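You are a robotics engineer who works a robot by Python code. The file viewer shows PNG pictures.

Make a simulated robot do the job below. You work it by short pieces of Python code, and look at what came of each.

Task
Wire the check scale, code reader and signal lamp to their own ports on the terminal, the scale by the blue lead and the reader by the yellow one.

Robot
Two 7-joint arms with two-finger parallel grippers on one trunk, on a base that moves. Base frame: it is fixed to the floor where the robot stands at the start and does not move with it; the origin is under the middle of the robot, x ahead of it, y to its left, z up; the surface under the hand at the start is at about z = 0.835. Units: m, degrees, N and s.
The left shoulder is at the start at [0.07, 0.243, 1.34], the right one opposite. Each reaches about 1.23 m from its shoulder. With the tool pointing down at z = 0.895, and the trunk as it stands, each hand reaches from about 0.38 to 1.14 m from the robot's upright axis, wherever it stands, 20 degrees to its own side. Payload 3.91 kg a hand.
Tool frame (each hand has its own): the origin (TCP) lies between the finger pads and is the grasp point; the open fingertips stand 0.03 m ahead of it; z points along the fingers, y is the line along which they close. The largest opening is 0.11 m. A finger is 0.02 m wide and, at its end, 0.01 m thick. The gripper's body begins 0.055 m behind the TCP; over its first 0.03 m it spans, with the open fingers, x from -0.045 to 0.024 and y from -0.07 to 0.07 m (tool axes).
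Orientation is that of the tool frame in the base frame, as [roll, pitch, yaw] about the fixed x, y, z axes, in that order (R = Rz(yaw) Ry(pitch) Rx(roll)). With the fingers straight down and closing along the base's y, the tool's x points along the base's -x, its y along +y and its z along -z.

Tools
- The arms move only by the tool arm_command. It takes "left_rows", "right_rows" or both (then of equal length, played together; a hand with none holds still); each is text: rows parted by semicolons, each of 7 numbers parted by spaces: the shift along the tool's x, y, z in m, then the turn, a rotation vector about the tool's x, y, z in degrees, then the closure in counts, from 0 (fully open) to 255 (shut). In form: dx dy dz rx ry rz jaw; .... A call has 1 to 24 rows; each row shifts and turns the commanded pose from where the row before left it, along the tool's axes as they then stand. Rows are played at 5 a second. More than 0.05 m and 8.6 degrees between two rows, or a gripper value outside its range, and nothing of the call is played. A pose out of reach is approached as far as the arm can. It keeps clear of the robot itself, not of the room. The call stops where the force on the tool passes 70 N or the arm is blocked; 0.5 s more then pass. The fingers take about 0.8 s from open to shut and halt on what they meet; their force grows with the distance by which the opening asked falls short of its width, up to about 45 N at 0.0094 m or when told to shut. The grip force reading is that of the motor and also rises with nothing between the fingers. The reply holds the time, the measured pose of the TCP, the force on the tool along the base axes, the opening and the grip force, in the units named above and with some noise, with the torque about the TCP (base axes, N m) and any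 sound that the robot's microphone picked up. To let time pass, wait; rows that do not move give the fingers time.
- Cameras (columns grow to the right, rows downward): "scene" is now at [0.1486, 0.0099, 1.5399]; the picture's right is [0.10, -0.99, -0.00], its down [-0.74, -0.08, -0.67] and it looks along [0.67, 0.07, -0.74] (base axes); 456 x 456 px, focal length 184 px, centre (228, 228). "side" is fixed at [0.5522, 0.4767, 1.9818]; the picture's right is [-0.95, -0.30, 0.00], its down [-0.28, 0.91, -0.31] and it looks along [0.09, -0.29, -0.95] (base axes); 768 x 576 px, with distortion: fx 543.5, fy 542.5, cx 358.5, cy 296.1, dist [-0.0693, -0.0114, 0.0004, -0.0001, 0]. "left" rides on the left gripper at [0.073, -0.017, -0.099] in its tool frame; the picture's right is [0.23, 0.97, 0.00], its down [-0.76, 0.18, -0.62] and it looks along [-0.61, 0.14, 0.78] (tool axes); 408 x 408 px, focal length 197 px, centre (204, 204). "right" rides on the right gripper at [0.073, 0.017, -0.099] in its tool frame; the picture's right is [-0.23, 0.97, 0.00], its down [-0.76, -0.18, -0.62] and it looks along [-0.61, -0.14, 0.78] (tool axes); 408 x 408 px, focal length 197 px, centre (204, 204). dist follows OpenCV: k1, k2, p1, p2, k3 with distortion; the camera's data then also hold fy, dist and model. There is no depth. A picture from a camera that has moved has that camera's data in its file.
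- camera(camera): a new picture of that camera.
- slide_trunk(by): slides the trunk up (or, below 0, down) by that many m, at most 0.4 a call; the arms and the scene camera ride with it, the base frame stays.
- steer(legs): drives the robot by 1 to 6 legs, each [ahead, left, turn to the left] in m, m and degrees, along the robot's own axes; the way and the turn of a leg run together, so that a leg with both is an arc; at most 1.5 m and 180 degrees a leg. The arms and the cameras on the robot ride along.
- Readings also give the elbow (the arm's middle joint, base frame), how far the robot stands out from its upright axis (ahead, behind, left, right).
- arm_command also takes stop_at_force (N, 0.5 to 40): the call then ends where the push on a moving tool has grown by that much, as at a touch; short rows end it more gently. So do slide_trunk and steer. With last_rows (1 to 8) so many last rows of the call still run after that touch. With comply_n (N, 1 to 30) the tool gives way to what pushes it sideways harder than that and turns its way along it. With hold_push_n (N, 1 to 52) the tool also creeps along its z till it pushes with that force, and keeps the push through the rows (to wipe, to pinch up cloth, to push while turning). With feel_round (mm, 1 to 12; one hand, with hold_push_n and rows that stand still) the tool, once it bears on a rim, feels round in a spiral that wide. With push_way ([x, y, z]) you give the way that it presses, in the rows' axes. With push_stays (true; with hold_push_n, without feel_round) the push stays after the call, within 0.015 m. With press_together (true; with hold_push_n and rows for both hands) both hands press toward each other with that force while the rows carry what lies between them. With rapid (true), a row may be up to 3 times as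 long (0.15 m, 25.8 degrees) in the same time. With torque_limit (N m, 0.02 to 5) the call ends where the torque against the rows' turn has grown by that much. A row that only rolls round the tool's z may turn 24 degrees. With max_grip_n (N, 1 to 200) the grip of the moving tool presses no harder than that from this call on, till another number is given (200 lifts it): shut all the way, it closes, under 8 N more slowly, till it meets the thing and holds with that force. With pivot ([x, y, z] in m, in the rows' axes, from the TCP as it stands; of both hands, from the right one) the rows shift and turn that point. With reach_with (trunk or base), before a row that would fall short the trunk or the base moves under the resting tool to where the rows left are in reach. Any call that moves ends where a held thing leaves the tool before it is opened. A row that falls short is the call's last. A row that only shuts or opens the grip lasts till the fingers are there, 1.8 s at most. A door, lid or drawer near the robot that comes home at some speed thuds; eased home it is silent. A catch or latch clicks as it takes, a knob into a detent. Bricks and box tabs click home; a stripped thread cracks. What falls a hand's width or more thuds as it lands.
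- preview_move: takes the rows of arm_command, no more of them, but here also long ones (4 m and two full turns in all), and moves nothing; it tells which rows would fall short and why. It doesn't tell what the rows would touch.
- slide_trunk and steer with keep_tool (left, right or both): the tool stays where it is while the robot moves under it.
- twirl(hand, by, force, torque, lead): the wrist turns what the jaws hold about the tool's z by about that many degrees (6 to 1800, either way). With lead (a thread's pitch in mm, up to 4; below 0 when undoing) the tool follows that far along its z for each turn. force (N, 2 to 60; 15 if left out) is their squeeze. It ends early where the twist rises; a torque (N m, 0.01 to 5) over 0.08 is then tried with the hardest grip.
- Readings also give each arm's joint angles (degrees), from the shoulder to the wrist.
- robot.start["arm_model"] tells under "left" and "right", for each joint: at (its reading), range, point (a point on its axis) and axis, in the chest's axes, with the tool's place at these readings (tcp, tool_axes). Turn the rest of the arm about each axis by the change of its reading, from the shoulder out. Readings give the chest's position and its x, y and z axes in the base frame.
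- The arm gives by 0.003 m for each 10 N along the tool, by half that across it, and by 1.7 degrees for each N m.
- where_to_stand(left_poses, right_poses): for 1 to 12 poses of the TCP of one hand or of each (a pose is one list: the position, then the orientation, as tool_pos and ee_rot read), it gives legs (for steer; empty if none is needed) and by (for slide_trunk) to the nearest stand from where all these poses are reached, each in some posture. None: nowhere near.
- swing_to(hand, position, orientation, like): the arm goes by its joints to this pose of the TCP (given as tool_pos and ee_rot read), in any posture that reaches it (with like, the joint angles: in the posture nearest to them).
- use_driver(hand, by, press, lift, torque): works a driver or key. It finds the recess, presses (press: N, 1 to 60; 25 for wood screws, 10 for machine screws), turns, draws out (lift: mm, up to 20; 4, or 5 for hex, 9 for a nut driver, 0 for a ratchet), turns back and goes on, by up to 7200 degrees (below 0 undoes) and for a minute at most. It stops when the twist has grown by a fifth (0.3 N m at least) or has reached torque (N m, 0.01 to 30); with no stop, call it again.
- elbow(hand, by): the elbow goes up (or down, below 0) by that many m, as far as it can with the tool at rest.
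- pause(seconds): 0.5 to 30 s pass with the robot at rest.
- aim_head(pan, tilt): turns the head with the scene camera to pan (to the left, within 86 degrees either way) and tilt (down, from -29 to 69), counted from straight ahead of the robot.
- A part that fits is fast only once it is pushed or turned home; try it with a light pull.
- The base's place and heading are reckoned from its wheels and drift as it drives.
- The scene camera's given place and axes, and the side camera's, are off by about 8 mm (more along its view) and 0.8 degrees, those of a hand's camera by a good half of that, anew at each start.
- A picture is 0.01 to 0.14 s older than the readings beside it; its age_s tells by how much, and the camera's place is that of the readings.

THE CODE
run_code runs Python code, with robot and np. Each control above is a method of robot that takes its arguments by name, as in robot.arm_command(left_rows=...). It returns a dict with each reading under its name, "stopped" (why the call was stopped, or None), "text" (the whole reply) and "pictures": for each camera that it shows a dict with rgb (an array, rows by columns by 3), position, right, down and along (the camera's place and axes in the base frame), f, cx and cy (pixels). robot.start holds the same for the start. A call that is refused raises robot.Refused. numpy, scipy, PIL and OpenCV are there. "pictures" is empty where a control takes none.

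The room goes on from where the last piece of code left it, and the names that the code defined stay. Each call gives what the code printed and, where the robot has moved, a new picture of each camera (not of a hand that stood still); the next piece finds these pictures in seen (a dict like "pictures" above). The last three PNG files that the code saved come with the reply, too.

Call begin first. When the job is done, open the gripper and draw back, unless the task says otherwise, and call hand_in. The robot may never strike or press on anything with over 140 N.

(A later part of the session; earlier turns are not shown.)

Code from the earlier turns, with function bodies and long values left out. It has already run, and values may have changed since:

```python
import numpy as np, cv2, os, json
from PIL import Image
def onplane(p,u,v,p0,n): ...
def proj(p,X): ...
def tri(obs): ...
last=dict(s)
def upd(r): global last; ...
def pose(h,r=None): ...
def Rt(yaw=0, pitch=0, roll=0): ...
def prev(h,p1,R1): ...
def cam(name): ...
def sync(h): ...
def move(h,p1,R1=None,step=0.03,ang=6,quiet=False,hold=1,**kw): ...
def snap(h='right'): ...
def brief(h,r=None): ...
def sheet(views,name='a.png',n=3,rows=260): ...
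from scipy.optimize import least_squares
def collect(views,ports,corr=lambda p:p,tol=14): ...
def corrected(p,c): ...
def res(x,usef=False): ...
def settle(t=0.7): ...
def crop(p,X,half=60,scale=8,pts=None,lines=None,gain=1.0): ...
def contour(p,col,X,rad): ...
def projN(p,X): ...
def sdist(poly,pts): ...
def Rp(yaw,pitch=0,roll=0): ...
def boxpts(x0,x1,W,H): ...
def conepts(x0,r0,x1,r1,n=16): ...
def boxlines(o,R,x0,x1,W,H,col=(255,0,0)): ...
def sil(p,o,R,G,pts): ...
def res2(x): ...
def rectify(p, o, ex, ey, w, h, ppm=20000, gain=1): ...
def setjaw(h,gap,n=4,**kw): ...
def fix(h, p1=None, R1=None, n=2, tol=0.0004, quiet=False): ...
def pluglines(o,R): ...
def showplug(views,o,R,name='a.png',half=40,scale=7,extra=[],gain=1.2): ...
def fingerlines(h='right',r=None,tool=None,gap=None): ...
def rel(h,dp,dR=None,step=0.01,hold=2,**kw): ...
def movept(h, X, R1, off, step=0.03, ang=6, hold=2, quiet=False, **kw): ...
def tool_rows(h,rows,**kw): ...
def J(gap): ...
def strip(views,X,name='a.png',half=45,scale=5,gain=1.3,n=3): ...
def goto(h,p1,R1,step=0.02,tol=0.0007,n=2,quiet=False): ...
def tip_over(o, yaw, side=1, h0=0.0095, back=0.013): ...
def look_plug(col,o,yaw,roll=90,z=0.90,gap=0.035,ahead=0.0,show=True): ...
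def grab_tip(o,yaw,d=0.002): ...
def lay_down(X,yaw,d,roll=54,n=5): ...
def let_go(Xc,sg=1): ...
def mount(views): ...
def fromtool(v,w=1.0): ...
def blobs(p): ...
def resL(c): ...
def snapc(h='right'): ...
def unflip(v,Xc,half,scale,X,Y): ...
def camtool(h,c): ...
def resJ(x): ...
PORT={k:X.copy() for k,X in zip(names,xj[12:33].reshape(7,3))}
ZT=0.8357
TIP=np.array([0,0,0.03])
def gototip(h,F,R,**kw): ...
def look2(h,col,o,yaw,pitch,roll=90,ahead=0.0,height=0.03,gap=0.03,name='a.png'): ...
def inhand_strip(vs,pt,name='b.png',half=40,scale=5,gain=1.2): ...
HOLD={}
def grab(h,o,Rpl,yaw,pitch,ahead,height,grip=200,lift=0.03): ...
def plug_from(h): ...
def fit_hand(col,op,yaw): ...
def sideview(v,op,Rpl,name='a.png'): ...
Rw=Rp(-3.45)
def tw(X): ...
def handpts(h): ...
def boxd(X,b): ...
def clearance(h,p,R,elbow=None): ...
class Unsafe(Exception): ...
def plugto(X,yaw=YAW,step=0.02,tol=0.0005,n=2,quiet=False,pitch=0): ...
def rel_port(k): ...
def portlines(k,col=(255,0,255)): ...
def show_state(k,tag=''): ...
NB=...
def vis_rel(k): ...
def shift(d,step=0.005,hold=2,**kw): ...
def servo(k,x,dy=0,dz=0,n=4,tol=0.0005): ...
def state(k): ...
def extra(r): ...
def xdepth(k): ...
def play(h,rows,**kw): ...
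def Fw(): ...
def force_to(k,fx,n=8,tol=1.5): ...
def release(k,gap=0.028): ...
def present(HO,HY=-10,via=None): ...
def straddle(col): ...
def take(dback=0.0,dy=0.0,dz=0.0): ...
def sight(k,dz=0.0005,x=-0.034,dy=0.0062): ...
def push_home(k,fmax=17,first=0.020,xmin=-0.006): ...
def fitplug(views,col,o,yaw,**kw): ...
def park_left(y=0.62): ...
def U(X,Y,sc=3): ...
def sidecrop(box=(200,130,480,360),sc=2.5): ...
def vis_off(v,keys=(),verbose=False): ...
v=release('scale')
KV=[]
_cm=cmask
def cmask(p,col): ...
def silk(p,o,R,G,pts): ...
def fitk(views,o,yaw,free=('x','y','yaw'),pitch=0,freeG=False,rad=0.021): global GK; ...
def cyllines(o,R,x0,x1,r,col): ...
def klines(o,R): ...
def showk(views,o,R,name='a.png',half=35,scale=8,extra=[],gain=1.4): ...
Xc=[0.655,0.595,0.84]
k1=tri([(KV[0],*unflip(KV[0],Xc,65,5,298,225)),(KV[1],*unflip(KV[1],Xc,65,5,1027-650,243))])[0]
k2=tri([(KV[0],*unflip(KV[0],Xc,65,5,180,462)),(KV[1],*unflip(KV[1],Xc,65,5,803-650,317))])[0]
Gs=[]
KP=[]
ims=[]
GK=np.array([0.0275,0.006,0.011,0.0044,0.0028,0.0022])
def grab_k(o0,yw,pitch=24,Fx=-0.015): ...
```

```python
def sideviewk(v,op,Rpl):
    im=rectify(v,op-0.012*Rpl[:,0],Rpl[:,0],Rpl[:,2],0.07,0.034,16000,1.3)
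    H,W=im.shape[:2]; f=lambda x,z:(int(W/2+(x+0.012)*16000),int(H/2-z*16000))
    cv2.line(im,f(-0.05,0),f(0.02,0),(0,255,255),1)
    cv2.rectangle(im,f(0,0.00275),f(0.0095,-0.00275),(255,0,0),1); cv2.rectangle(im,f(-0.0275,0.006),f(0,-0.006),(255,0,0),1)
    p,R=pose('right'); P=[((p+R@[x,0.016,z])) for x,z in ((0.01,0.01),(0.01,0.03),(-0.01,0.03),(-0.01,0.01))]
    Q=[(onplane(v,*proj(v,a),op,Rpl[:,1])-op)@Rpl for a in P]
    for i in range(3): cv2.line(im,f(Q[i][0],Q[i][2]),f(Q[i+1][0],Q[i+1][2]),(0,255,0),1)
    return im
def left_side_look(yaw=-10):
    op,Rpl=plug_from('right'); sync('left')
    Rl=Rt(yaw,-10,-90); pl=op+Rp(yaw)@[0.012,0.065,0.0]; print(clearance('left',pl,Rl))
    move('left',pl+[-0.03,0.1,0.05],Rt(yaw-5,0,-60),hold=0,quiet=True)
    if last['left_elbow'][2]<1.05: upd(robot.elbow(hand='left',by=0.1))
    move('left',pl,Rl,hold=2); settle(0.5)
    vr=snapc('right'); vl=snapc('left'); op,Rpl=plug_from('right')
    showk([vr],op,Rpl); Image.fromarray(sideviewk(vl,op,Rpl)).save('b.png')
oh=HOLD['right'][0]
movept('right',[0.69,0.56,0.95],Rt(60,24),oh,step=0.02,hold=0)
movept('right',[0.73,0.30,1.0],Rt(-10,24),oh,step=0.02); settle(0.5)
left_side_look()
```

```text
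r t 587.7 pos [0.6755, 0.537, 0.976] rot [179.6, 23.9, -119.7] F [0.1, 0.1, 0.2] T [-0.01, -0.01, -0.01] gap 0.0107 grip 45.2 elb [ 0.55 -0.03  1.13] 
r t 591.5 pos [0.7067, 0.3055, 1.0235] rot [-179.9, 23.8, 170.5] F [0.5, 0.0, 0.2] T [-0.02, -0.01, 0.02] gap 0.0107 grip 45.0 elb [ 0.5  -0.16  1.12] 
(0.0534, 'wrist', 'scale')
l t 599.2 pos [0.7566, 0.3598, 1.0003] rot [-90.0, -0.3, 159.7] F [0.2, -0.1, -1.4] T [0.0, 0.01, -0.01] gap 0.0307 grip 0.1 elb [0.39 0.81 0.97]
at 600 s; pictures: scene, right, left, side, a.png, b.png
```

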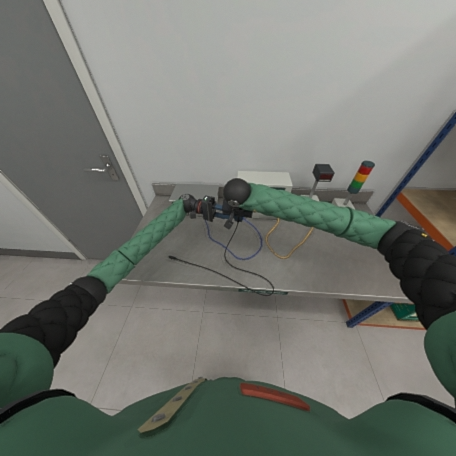

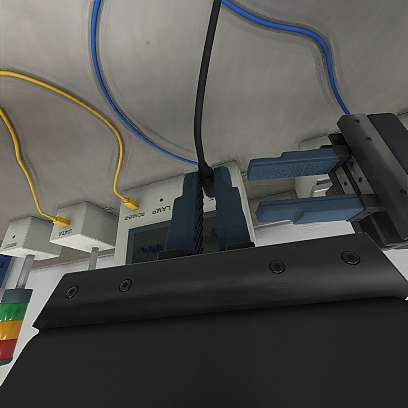

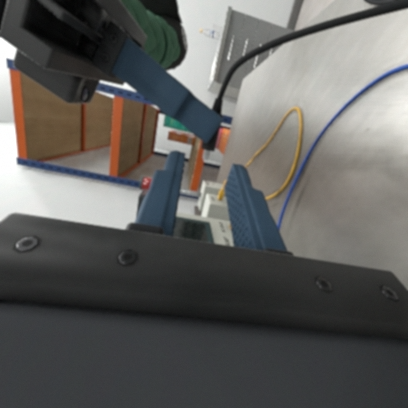

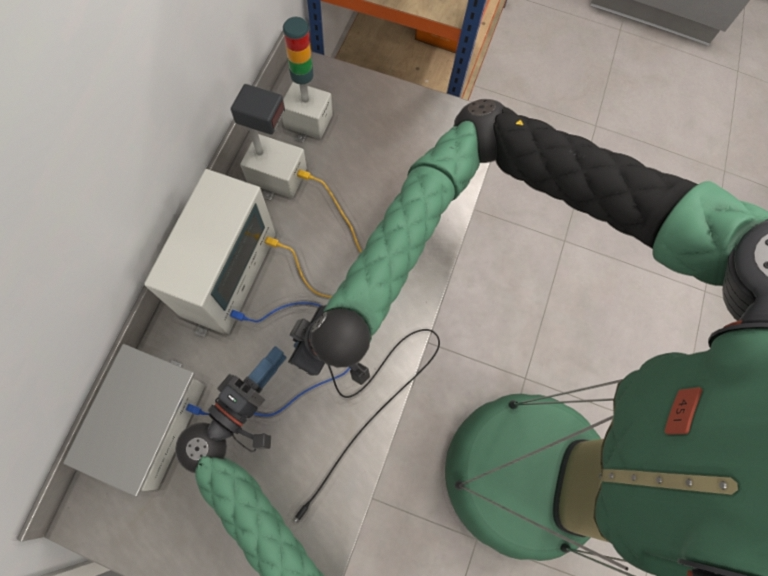

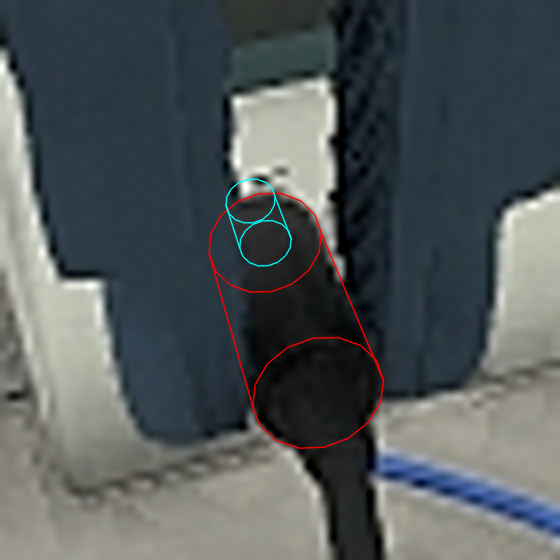

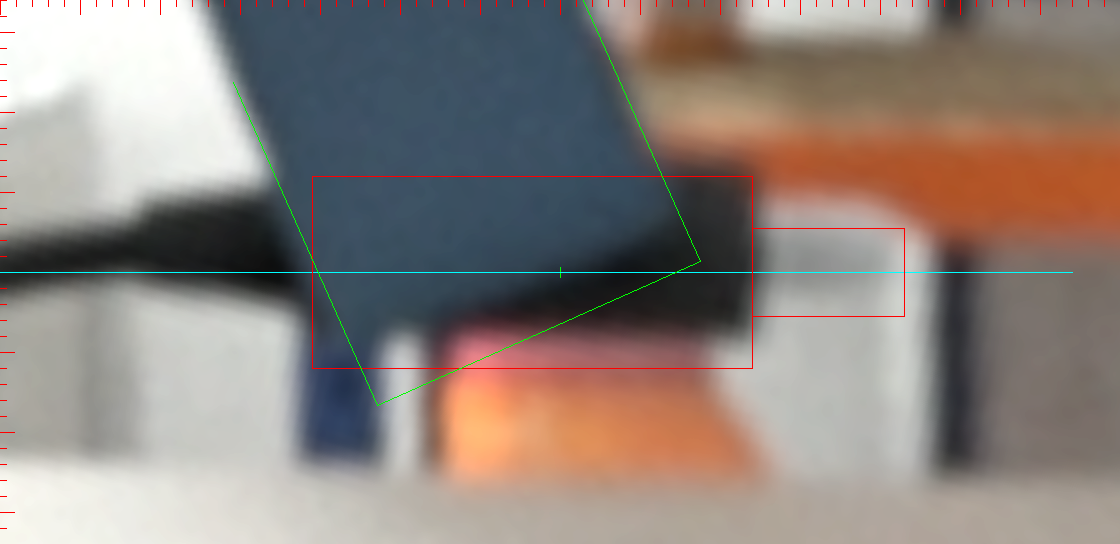

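```python
sync('left'); p,R=pose('left')
move('left',p+[-0.05,0.12,0.06],hold=0,quiet=True)
move('left',[0.55,0.88,1.08],Rt(-20,10,-10),hold=1)
NB['tL']=('tN',); NB['lamp']=()
def portlines(k,col=(255,0,255)):
    if k in ('tL','lamp'):
        a=np.arange(17)*2*np.pi/16; P=[PORT[k]+Rw@[0,0.0034*np.cos(t),0.0034*np.sin(t)] for t in a]
        return [(P[i],P[i+1],col) for i in range(16)]
    P=[PORT[k]+Rw@[0,a*0.0133/2,b*0.0093/2] for a,b in ((1,1),(1,-1),(-1,-1),(-1,1))]
    return [(P[i],P[(i+1)%4],col) for i in range(4)]
def port_seen(v,k):
    # centre of the dark disc on the face plane, relative to the prediction (y,z in m)
    ppm=10000; im=rectify(v,PORT[k],-Rw[:,1],[0,0,1],0.03,0.03,ppm).astype(float).mean(2)
    Y,X=np.mgrid[-50:51,-50:51]; r=np.hypot(X,Y)/ppm
    ker=np.where(r<0.003,-1/np.sum(r<0.003),0)+np.where((r>0.0037)&(r<0.0047),1/np.sum((r>0.0037)&(r<0.0047)),0)
    im[145:156,145:156]=cv2.medianBlur(im.astype(np.uint8),9)[145:156,145:156]
    sc=cv2.filter2D(im,-1,ker)[110:191,110:191]; j=np.unravel_index(sc.argmax(),sc.shape)
    return np.array([0,-(j[1]+110-149.5)/ppm,-(j[0]+110-149.5)/ppm]),sc.max()
def sightk(k,x=-0.027,dy=0.004,dz=0.0003):
    plugto(PORT[k]+Rw@[-0.06,dy,0.015],n=0,quiet=True)
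    oh,Rh=HOLD['right']; R=Rw@Rh.T
    move('right',PORT[k]+Rw@[x,dy,dz]-R@oh,R,step=0.01,hold=3); settle(0.5)
    return lookk(k)
def lookk(k):
    v=snapc('right'); e,a=rel_port(k); d,sc=port_seen(v,k); print('read',np.round(e*1000,1),np.round(a,1),'port off',np.round(d*1000,1),round(sc),'=> ',np.round((e-d)*1000,1),[(n,np.round(dd*1000,1)) for n,dd in vis_off(v,NB[k])])
    op,Rpl=plug_from('right'); showk([v],op,Rpl,half=40,scale=10,extra=portlines(k),gain=1.3)
    return e-d
e=sightk('tL')
```

```text
l t 606.1 pos [0.5479, 0.8798, 1.0768] rot [-169.6, 9.9, 161.9] F [-0.3, 0.3, -0.2] T [0.01, 0.01, -0.02] gap 0.0307 grip 0.0 elb [0.08 1.12 1.39] 
r t 611.1 pos [0.8351, 0.1552, 0.911] rot [179.9, 24.2, 176.6] F [1.0, 0.3, 0.2] T [0.03, -0.03, 0.0] gap 0.0107 grip 45.5 elb [ 0.44 -0.24  1.12] 
read [-28.1   3.   -0.5] [ 0.1 -0.2  0.1] port off [ 0.  -1.8 -1. ] 74 =>  [-28.1   4.7   0.4] [('tN', array([-0. ,  1.1,  0.9]))]
at 612 s; pictures: scene, right, left, side, a.png
```

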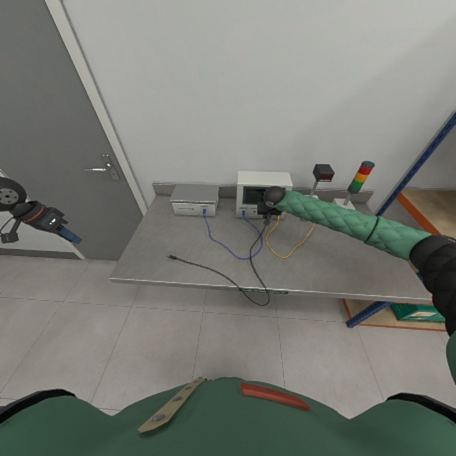

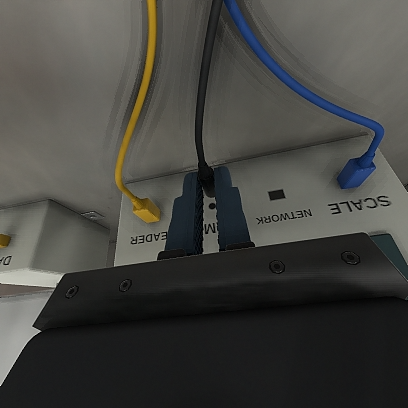

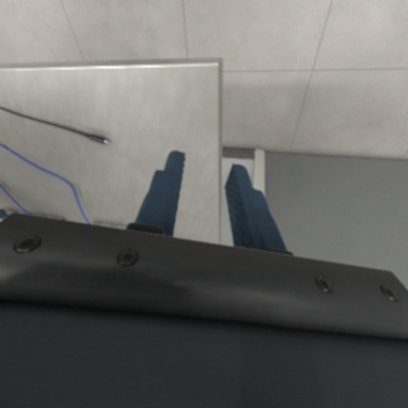

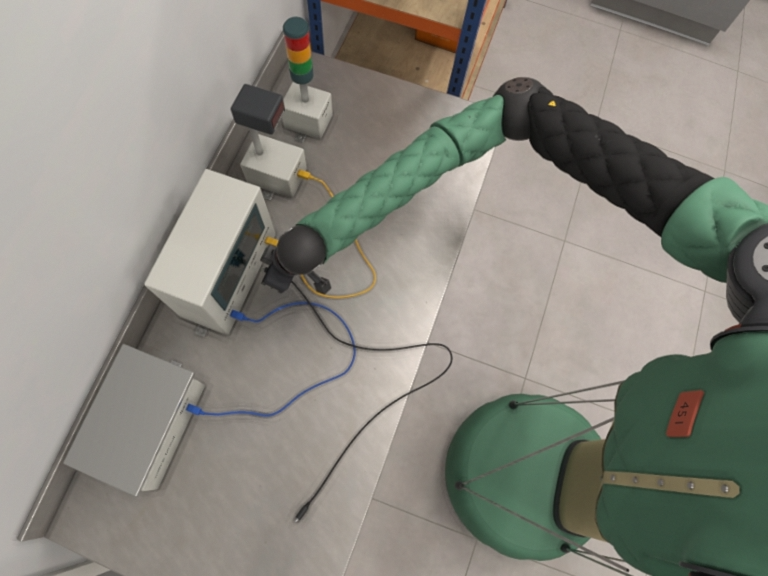

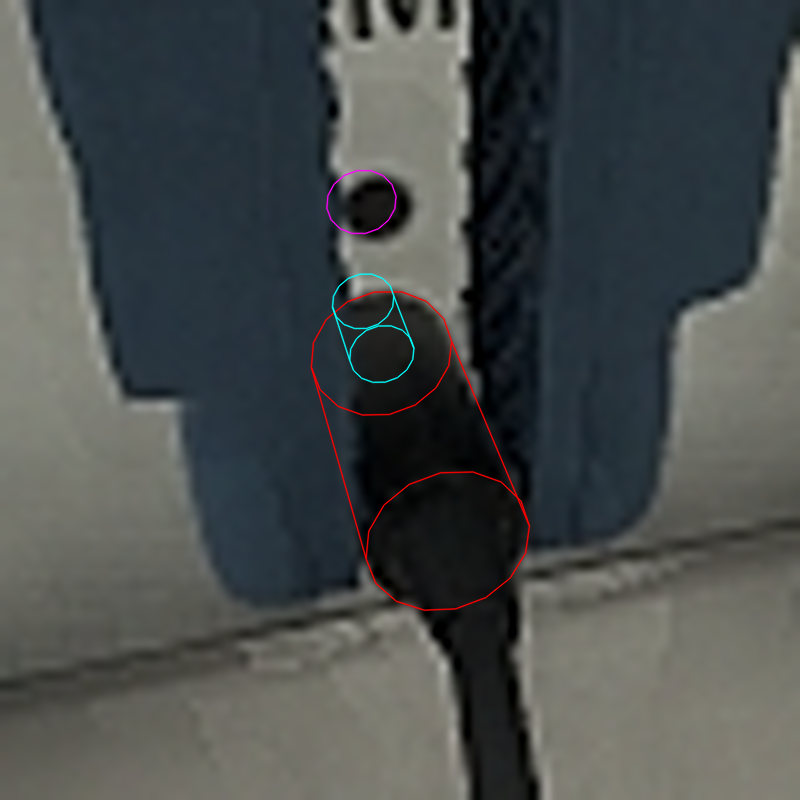

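```python
shift([0.014,-0.0045,-0.0002],hold=3)
e,a,v,used=vis_rel('tL'); print(np.round(e*1000,1),used)
r=shift([0.016,0,0],step=0.001,hold=0,stop_at_force=9); settle(0.5); v=state('tL')
op,Rpl=plug_from('right'); showk([v],op,Rpl,half=40,scale=10,extra=portlines('tL'),gain=1.3)
```

```text
[-14.3  -0.6  -0.6] ['tN']
NOTE stopped in row 13 (right hand): the force on the tool changed by as much as was asked; the commanded pose now lies on the row's line, as far along as the tool got
plug face rel port mm [-4.4  0.1 -0.5] ang [-0.1 -0.1  0. ] F [-0.1 -0.4  3.5] T [0.02, -0.07, -0.03] gap 0.0107
at 616 s; pictures: scene, right, side, a.png
```

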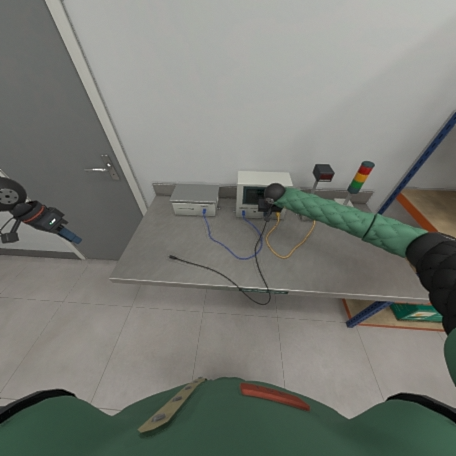

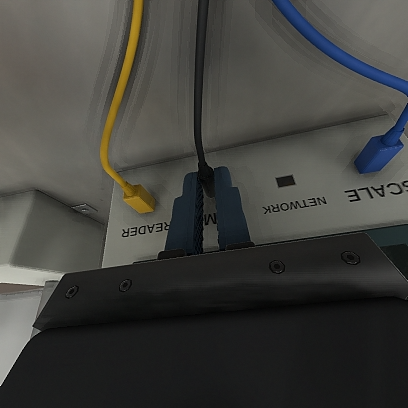

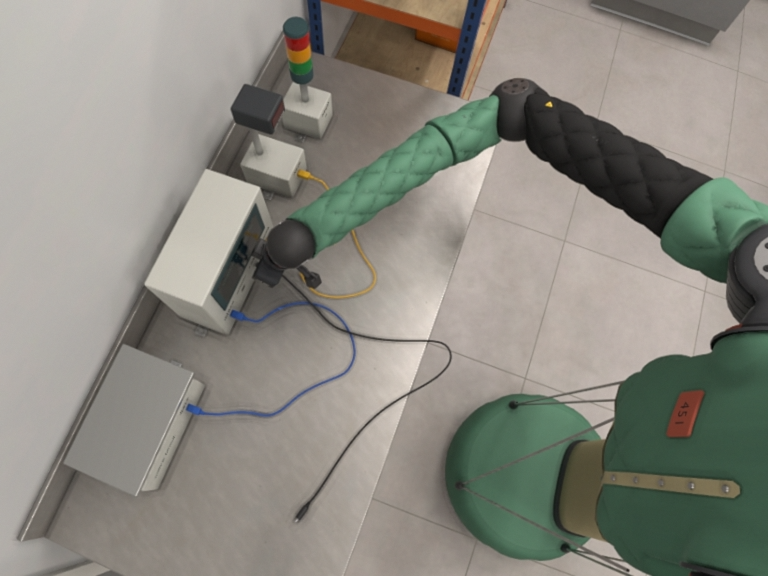

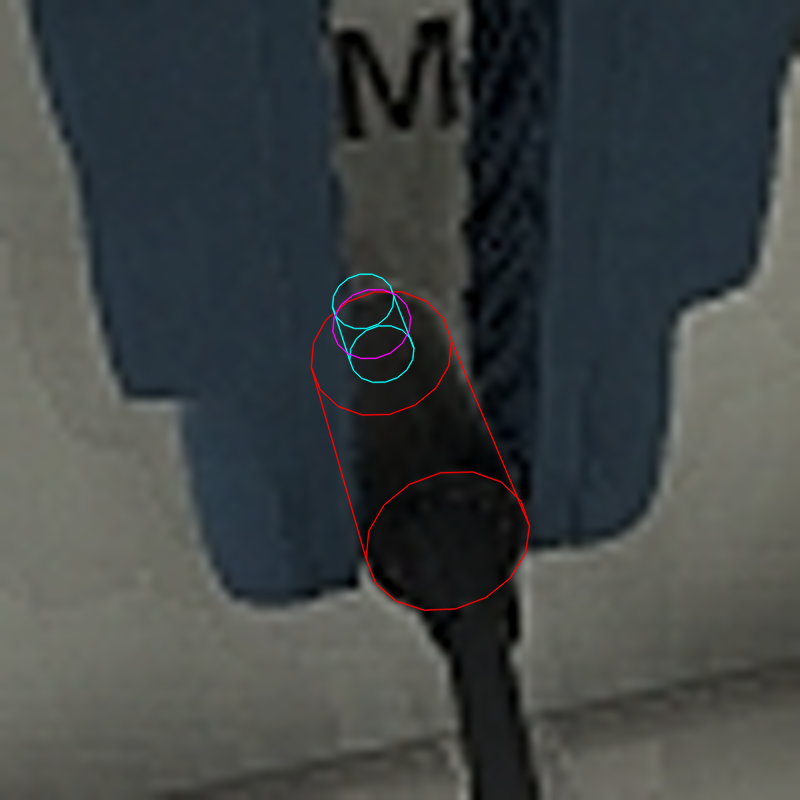

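```python
def step_home(k,fmax=17,n=16):
    snapped=False
    for i in range(n):
        F=Fw(); lat=np.where(abs(F[1:])>2,np.clip(F[1:]/9000,-0.0005,0.0005),0)
        r=shift([0.001,lat[0],lat[1]],hold=3); F=Fw()
        snapped|=any('snap' in l or 'click' in l for l in extra(r))
        print(i,np.round(rel_port(k)[0]*1000,1),np.round(F,1),r['right_wrist_torque'])
        if F[0]<-fmax or r['stopped']: break
    print('snapped',snapped); return snapped
ok=step_home('tL')
v=state('tL'); op,Rpl=plug_from('right'); showk([v],op,Rpl,half=40,scale=10,extra=portlines('tL'),gain=1.3)
print(clearance('right',*pose('right')))
```

```text
0 [-4.4  0.  -0.5] [0.3 0.  1.9] [0.02, -0.09, -0.03]
1 [-4.4  0.  -0.4] [-3.3  0.4  2.5] [0.01, -0.01, 0.02]
2 [-4.4 -0.  -0.4] [-6.6  0.8  2.5] [0.02, 0.11, 0.05]
3 [-4.3 -0.1 -0.3] [-9.3  2.5 -0.8] [0.05, 0.25, 0.06]
4 [-4.2 -0.1 -0.4] [-12.5  -0.9   2.2] [0.03, 0.25, -0.02]
5 [-2.5 -0.2 -0.7] [-7.3 -0.6 -0.2] [0.02, 0.21, -0.07]
NOTE heard: snap
6 [-0.9 -1.1 -0.9] [-8.7 -0.5  1.5] [-0.01, 0.16, 0.01]
7 [-0.5 -1.1 -1. ] [-9.4  1.9  0.2] [0.09, 0.23, 0.08]
Traceback (most recent call last):
  File "code81", line 11, in <module>
    ok=step_home('tL')
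  File "code81", line 6, in step_home
    r=shift([0.001,lat[0],lat[1]],hold=3); F=Fw()
  File "code46", line 11, in shift
    r=play(h,[list(dd/m)+[0,0,0,jaw[h]]]*m+[[0]*6+[jaw[h]]]*hold,**kw); sync(h); return r
  File "code48", line 9, in play
    if c[0]<MINC and c[0]<c0[0]-0.0005: sync(h); raise Unsafe(str((h,c,p)))
                                                 ^^^^^^^^^^^^^^^^^^^^^^^^^^
Unsafe: ('right', (0.0057, 'body', 'term'), array([0.864 , 0.1494, 0.9107]))
at 624 s; pictures: scene, right, side
```

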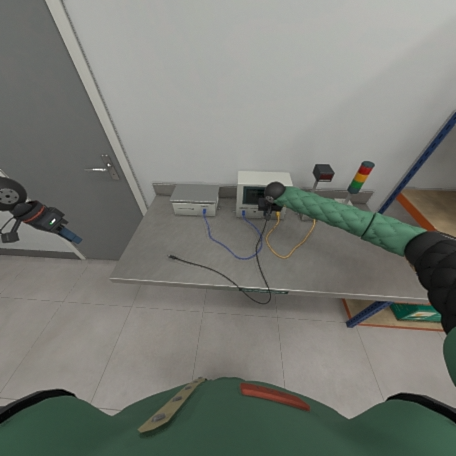

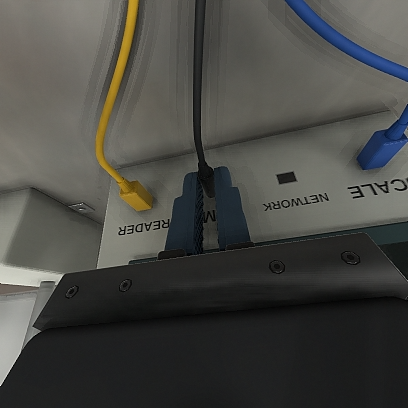

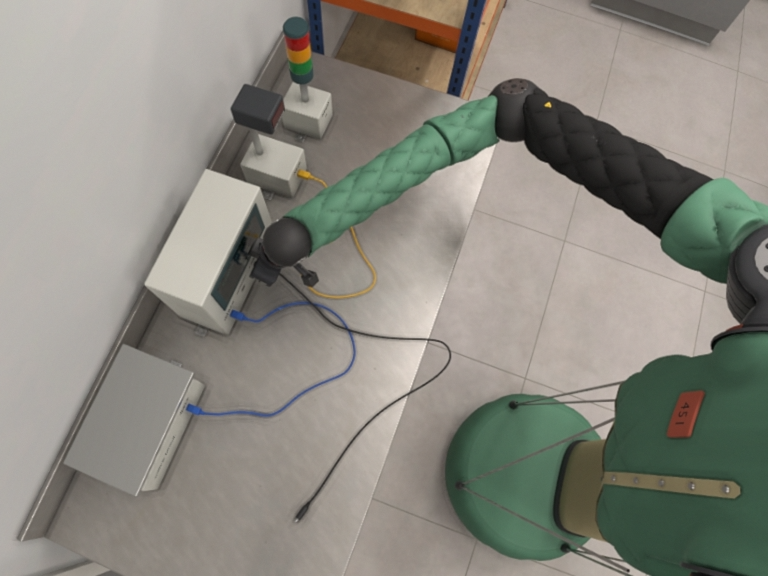

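```python
MINC=0.003
step_home('tL',fmax=15,n=4)
MINC=0.006
v=state('tL'); print(clearance('right',*pose('right')))
MINC=0.003; force_to('tL',4); state('tL'); force_to('tL',-3); MINC=0.006
v=release('tL',gap=0.024); showk([v],PORT['tL'],Rw,half=40,scale=9)
```

```text
0 [-0.4 -1.1 -1. ] [-10.2   0.8   2.3] [0.02, 0.21, -0.04]
1 [-0.4 -1.1 -0.9] [-14.8  -0.5   1.2] [0.0, 0.28, -0.05]
2 [ 0.4 -0.5  0.6] [-16.6   1.2   0.4] [0.02, 0.41, -0.01]
snapped False
plug face rel port mm [ 0.4 -0.  -0.5] ang [-0.   0.8  0.1] F [-16.6   1.2   0.4] T [0.02, 0.41, -0.01] gap 0.0107
(0.0057, 'body', 'term')
   [ 0.4 -0.5  0.5] [-14.3  -0.3   1.4]
   [ 0.3 -0.5  0.6] [-10.5   2.7  -1.1]
   [ 0.4 -0.6  0.5] [-6.7  1.8  0.2]
   [ 0.3 -0.5  0.4] [-0.5  0.5  1.6]
   [ 0.3 -0.7  0.5] [ 3.4  1.4 -1. ]
plug face rel port mm [ 0.3  0.  -0.5] ang [-0.  -0.1 -0. ] F [ 3.4  1.4 -1. ] T [0.03, -0.04, 0.01] gap 0.0107
   [ 0.4 -0.6  0.6] [ 1.   0.9 -1.8]
   [ 0.4 -0.6  0.6] [-4.5 -2.6 -1.6]
r t 634.3 pos [0.8632, 0.1506, 0.9107] rot [-179.7, 23.5, 176.5] F [-0.5, 0.6, -0.1] T [-0.01, 0.0, 0.0] gap 0.025 grip 0.1 elb [ 0.45 -0.22  1.13] 
r t 635.8 pos [0.8529, 0.1506, 0.9459] rot [179.7, 24.0, 176.3] F [-0.1, -0.2, -0.3] T [-0.02, -0.03, -0.02] gap 0.025 grip 0.0 elb [ 0.45 -0.24  1.14]
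at 636 s; pictures: scene, right, side, a.png
```

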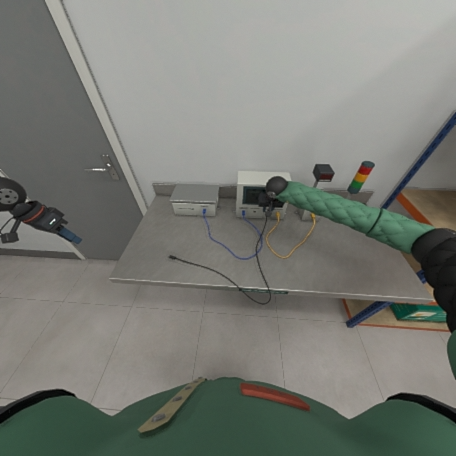

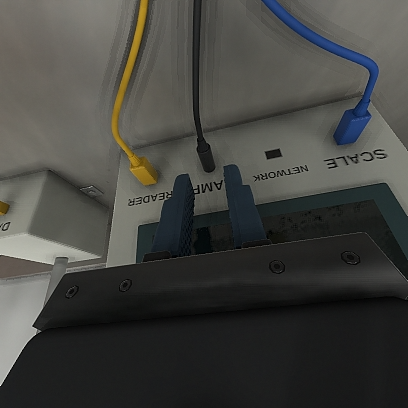

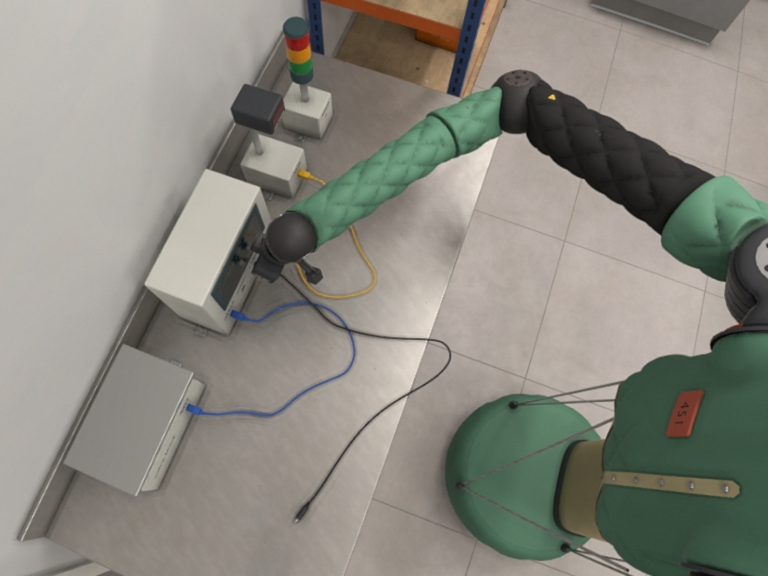

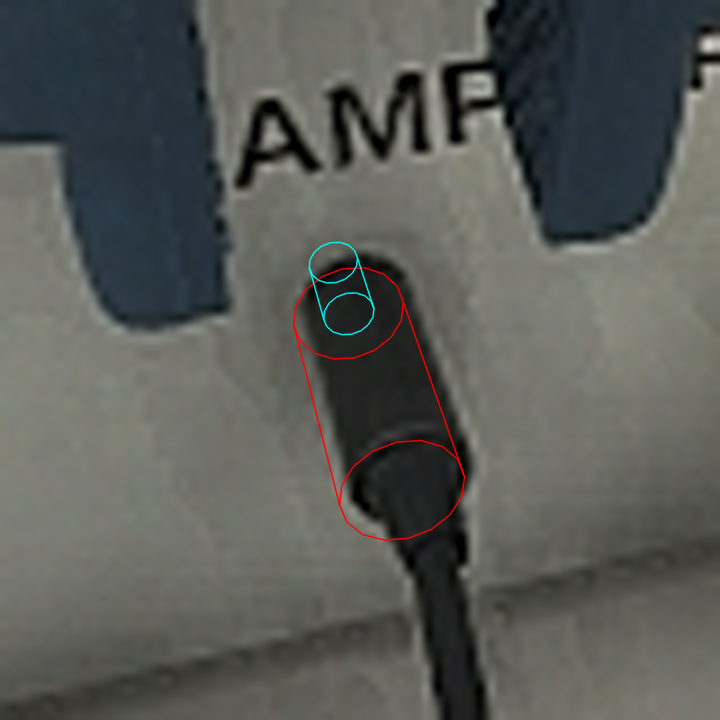

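```python
move('right',[0.77,0.20,1.0],Rt(0,20),hold=0)
move('right',[0.66,0.62,0.93],Rt(60,0),hold=2); settle(); v=snapc('right')
o,R,q,_=fitk([v],KP[1][0],KP[1][1],rad=0.024); o,R,q,_=fitk([v],o,q['yaw']); showk([v],o,R,'b.png')
if np.linalg.norm(o-KP[1][0])<0.012: grab_k(o,q['yaw'],pitch=25,Fx=-0.015)
```

```text
r t 637.7 pos [0.7705, 0.1995, 1.0007] rot [179.6, 20.6, 179.9] F [-0.2, 0.6, -0.3] T [0.01, -0.01, 0.0] gap 0.025 grip 0.1 elb [ 0.45 -0.24  1.15] 
r t 642.1 pos [0.6576, 0.6197, 0.9317] rot [-179.6, 0.3, -119.6] F [-0.7, 0.9, -1.0] T [-0.01, 0.02, -0.03] gap 0.025 grip 0.0 elb [0.57 0.12 1.13] 
k [0.632  0.6144 0.8418] [71.3  0. ] res 0.22 153 
k [0.6319 0.6144 0.8418] [71.4  0. ] res 0.22 143 
k [0.6317 0.6135 0.8418] [71.1  0. ] res 0.16 122 
[-0.0003 -0.0009  0.    ]
NOTE stopped in row 11 (right hand): the force on the tool changed by as much as was asked; the commanded pose now lies on the row's line, as far along as the tool got
r t 649.5 pos [0.6222, 0.5885, 0.8667] rot [179.6, 25.0, -108.7] F [-0.7, 0.1, 1.0] T [0.01, -0.01, -0.01] gap 0.025 grip 0.0 elb [0.53 0.01 1.08] 
plug in tool [-0.0145 -0.0012  0.0343]
r t 651.3 pos [0.6221, 0.5884, 0.8671] rot [179.6, 25.0, -108.8] F [0.2, 0.2, -0.5] T [0.02, -0.01, -0.02] gap 0.0104 grip 45.0 elb [0.54 0.01 1.08] 
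geom [-0.0141  0.      0.0353]
at 653 s; pictures: scene, right, side, b.png, a.png
```

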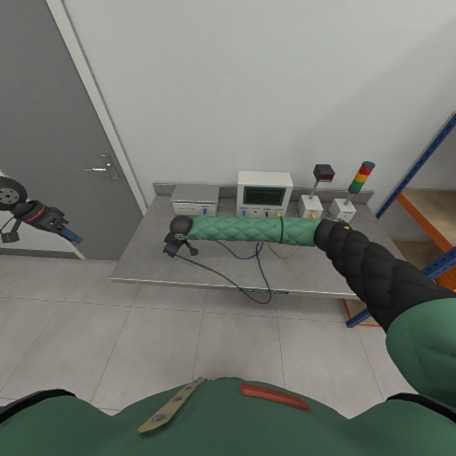

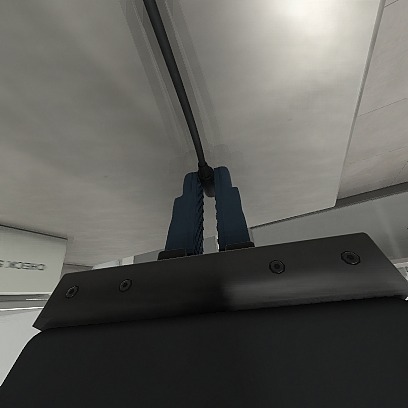

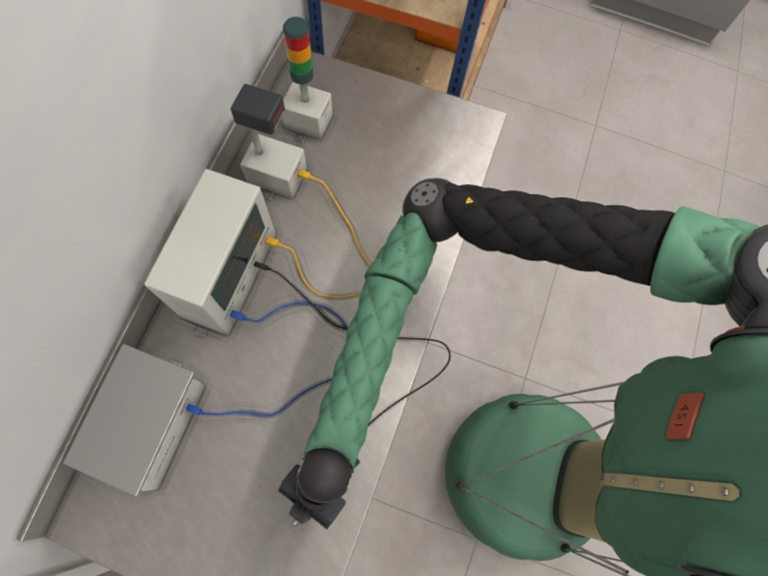

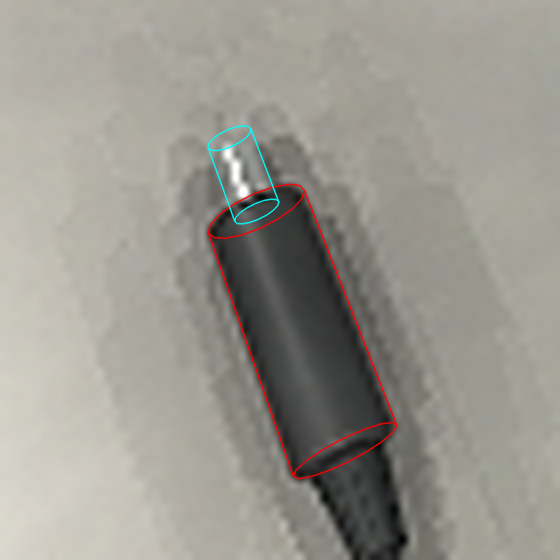

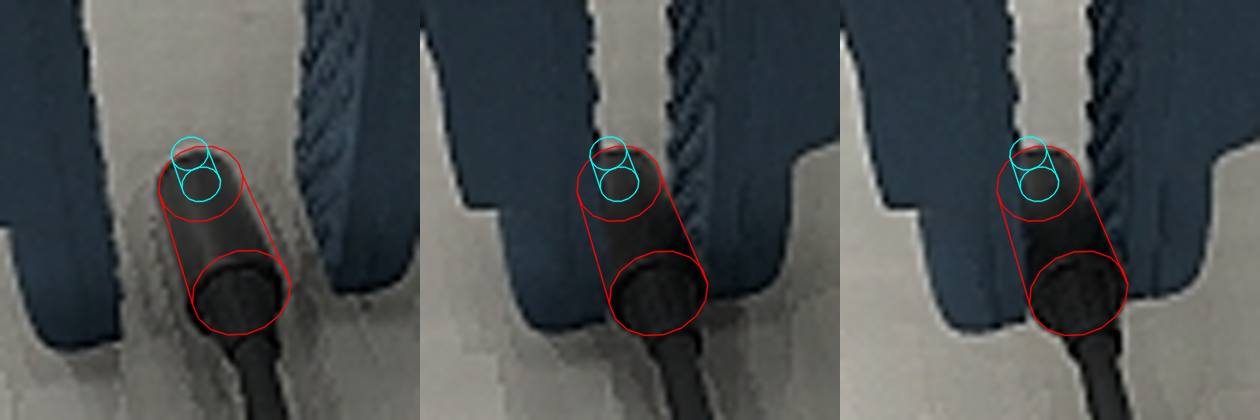

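```python
oh=HOLD['right'][0]
movept('right',[0.63,0.55,1.05],Rt(60,25),oh,step=0.025,hold=0)
movept('right',[0.62,0.36,1.28],Rt(30,25),oh,step=0.025,hold=1); a=cam('scene')['rgb']; 
movept('right',[0.60,0.10,1.28],Rt(0,25),oh,step=0.02,hold=1); b=cam('scene')['rgb']
Image.fromarray(cv2.resize(np.hstack([a[60:330,130:400],b[60:330,130:400]]),None,fx=2.5,fy=2.5,interpolation=cv2.INTER_CUBIC)).save('a.png')
```

```text
r t 654.7 pos [0.6168, 0.5265, 1.074] rot [-180.0, 25.3, -120.0] F [-1.5, -0.8, -0.9] T [0.0, -0.02, -0.01] gap 0.0104 grip 45.0 elb [ 0.57 -0.05  1.17] 
r t 658.3 pos [0.5942, 0.346, 1.3082] rot [-179.8, 25.2, -149.8] F [0.8, -1.4, 0.1] T [0.04, 0.03, 0.0] gap 0.0104 grip 45.2 elb [ 0.55 -0.16  1.3 ] 
r t 663.0 pos [0.5701, 0.0991, 1.304] rot [-179.9, 25.2, 179.7] F [0.2, 0.4, -0.1] T [-0.01, 0.02, -0.02] gap 0.0104 grip 45.1 elb [ 0.36 -0.36  1.32]
at 663 s; pictures: scene, right, side, a.png
```

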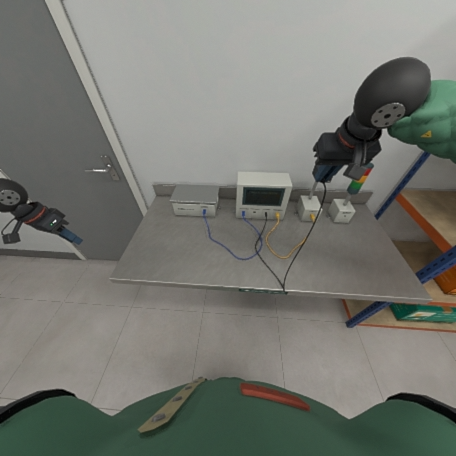

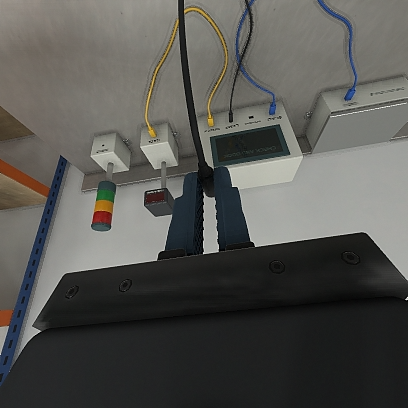

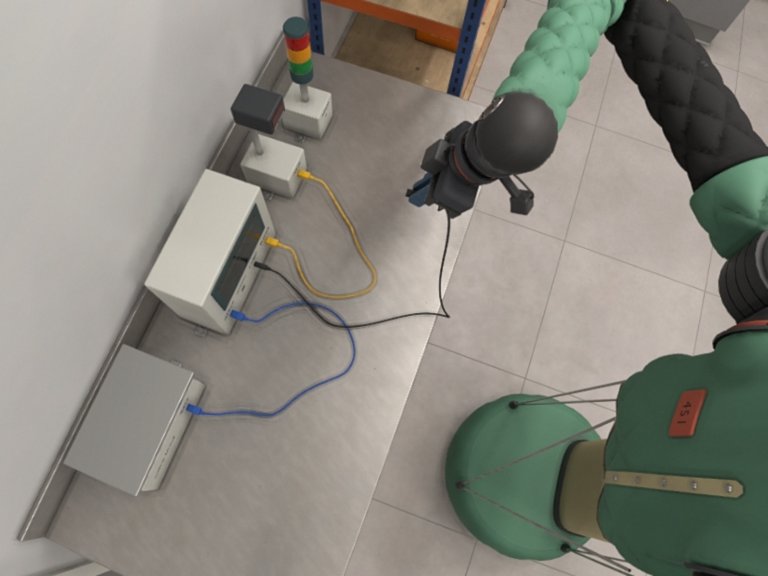

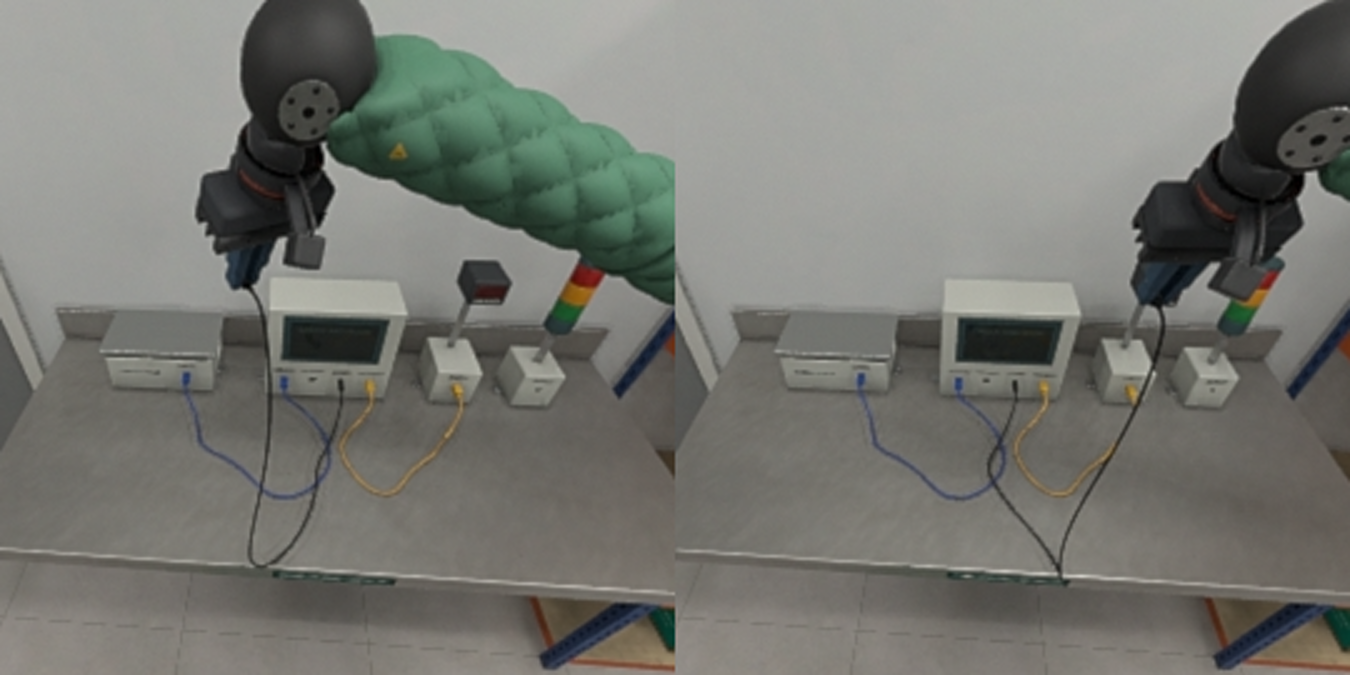

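```python
movept('right',[0.66,-0.08,1.22],Rt(-3,25),oh,step=0.02,hold=0)
movept('right',[0.74,-0.22,1.04],Rt(-3.45,25),oh,step=0.02,hold=1)
e=sightk('lamp',dy=0.0045,dz=0.0)
```

```text
r t 666.9 pos [0.6293, -0.0805, 1.2451] rot [-179.9, 25.5, 176.8] F [-0.1, -0.7, -0.2] T [0.01, 0.02, 0.0] gap 0.0104 grip 44.8 elb [ 0.2  -0.43  1.32] 
r t 671.2 pos [0.7107, -0.2184, 1.0655] rot [-179.9, 25.3, 176.4] F [0.0, 0.1, 0.3] T [0.01, 0.03, 0.04] gap 0.0104 grip 44.9 elb [ 0.18 -0.44  1.3 ] 
r t 675.5 pos [0.8124, -0.2509, 0.9118] rot [179.8, 25.0, 176.9] F [-1.1, 0.5, -0.8] T [-0.02, -0.01, -0.03] gap 0.0104 grip 45.2 elb [ 0.27 -0.4   1.23] 
read [-26.2   6.5  -0.1] [ 0.2 -0.   0.4] port off [ 0.   0.6 -0.6] 78 =>  [-26.2   6.    0.5] []
at 676 s; pictures: scene, right, side, a.png
```

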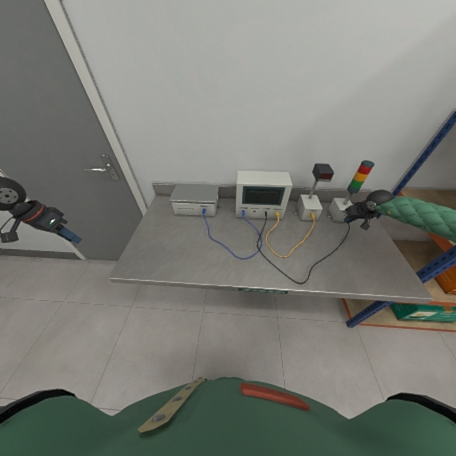

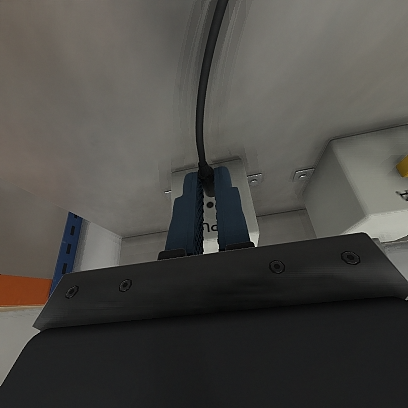

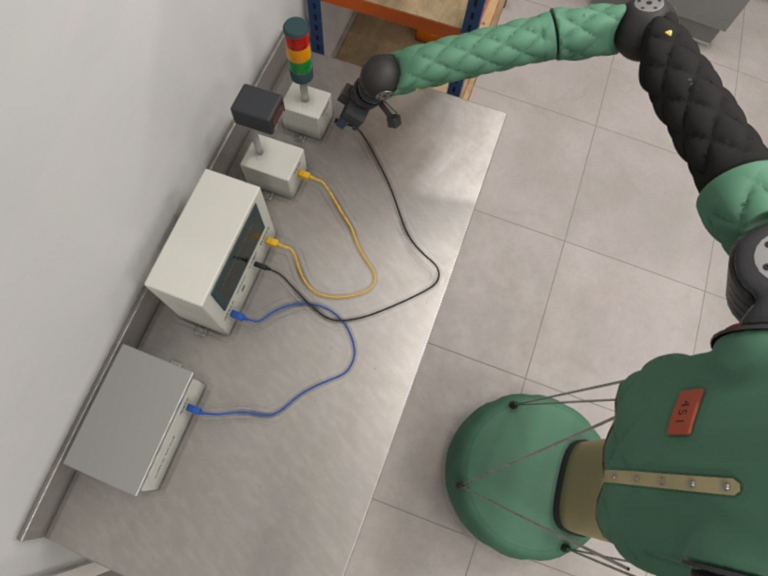

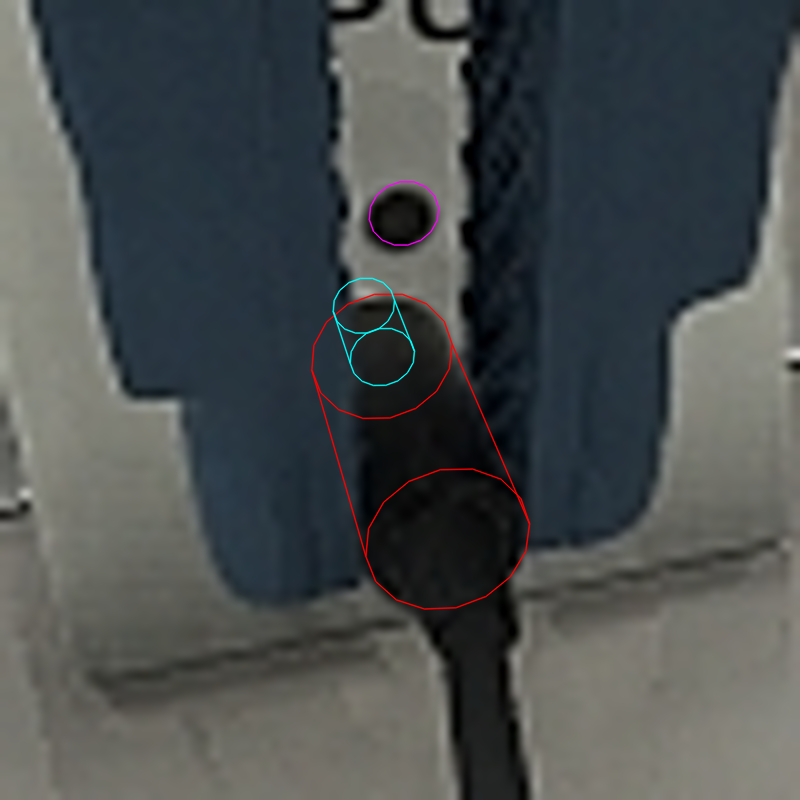

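```python
shift([0.012,-0.006,-0.0003],hold=3); print(np.round(rel_port('lamp')[0]*1000,1))
r=shift([0.016,0,0],step=0.001,hold=0,stop_at_force=9); settle(0.5); v=state('lamp')
if rel_port('lamp')[0][0]>-0.0065: ok=step_home('lamp',fmax=15)
v=state('lamp'); op,Rpl=plug_from('right'); showk([v],op,Rpl,half=40,scale=10,extra=portlines('lamp'),gain=1.3)
```

```text
[-16.2  -0.1   1.3]
NOTE stopped in row 15 (right hand): the force on the tool changed by as much as was asked; the commanded pose now lies on the row's line, as far along as the tool got
plug face rel port mm [-4.7  0.9 -0.1] ang [-0.2  0.4  0.1] F [-1.1 -1.4  0.8] T [-0.04, -0.03, -0.02] gap 0.0104
0 [-4.6  0.9 -0.1] [-3.8  0.4 -0.9] [0.01, 0.09, 0.01]
1 [-4.7  0.9 -0.1] [-6.4 -0.7 -0.4] [-0.04, 0.16, 0.0]
2 [-4.6  0.9 -0.1] [-9.9  1.6  0.1] [0.05, 0.28, 0.02]
3 [-4.6  0.9 -0.1] [-10.5   1.4  -0.2] [0.01, 0.24, 0.03]
4 [-4.3  0.9 -0.1] [-11.5  -1.1   0. ] [0.01, 0.26, 0.01]
NOTE heard: snap
5 [-2.2  0.1 -0.1] [-8.5 -0.1  1.3] [0.02, 0.19, -0.02]
6 [-2.1  0.  -0.1] [-8.8  0.5  1.1] [0.01, 0.22, 0.0]
7 [-0.1 -0.   0.2] [-10.1   0.1  -0.5] [0.03, 0.26, 0.01]
8 [-0.1  0.   0.3] [-12.1  -0.4  -0.3] [0.07, 0.28, 0.0]
9 [-0.  -0.1  0.3] [-15.5   1.6   0.3] [0.07, 0.37, 0.1]
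snapped True
plug face rel port mm [-0.  -0.1  0.3] ang [0.1 0.9 0.2] F [-15.5   1.6   0.3] T [0.07, 0.37, 0.1] gap 0.0104
at 690 s; pictures: scene, right, side, a.png
```

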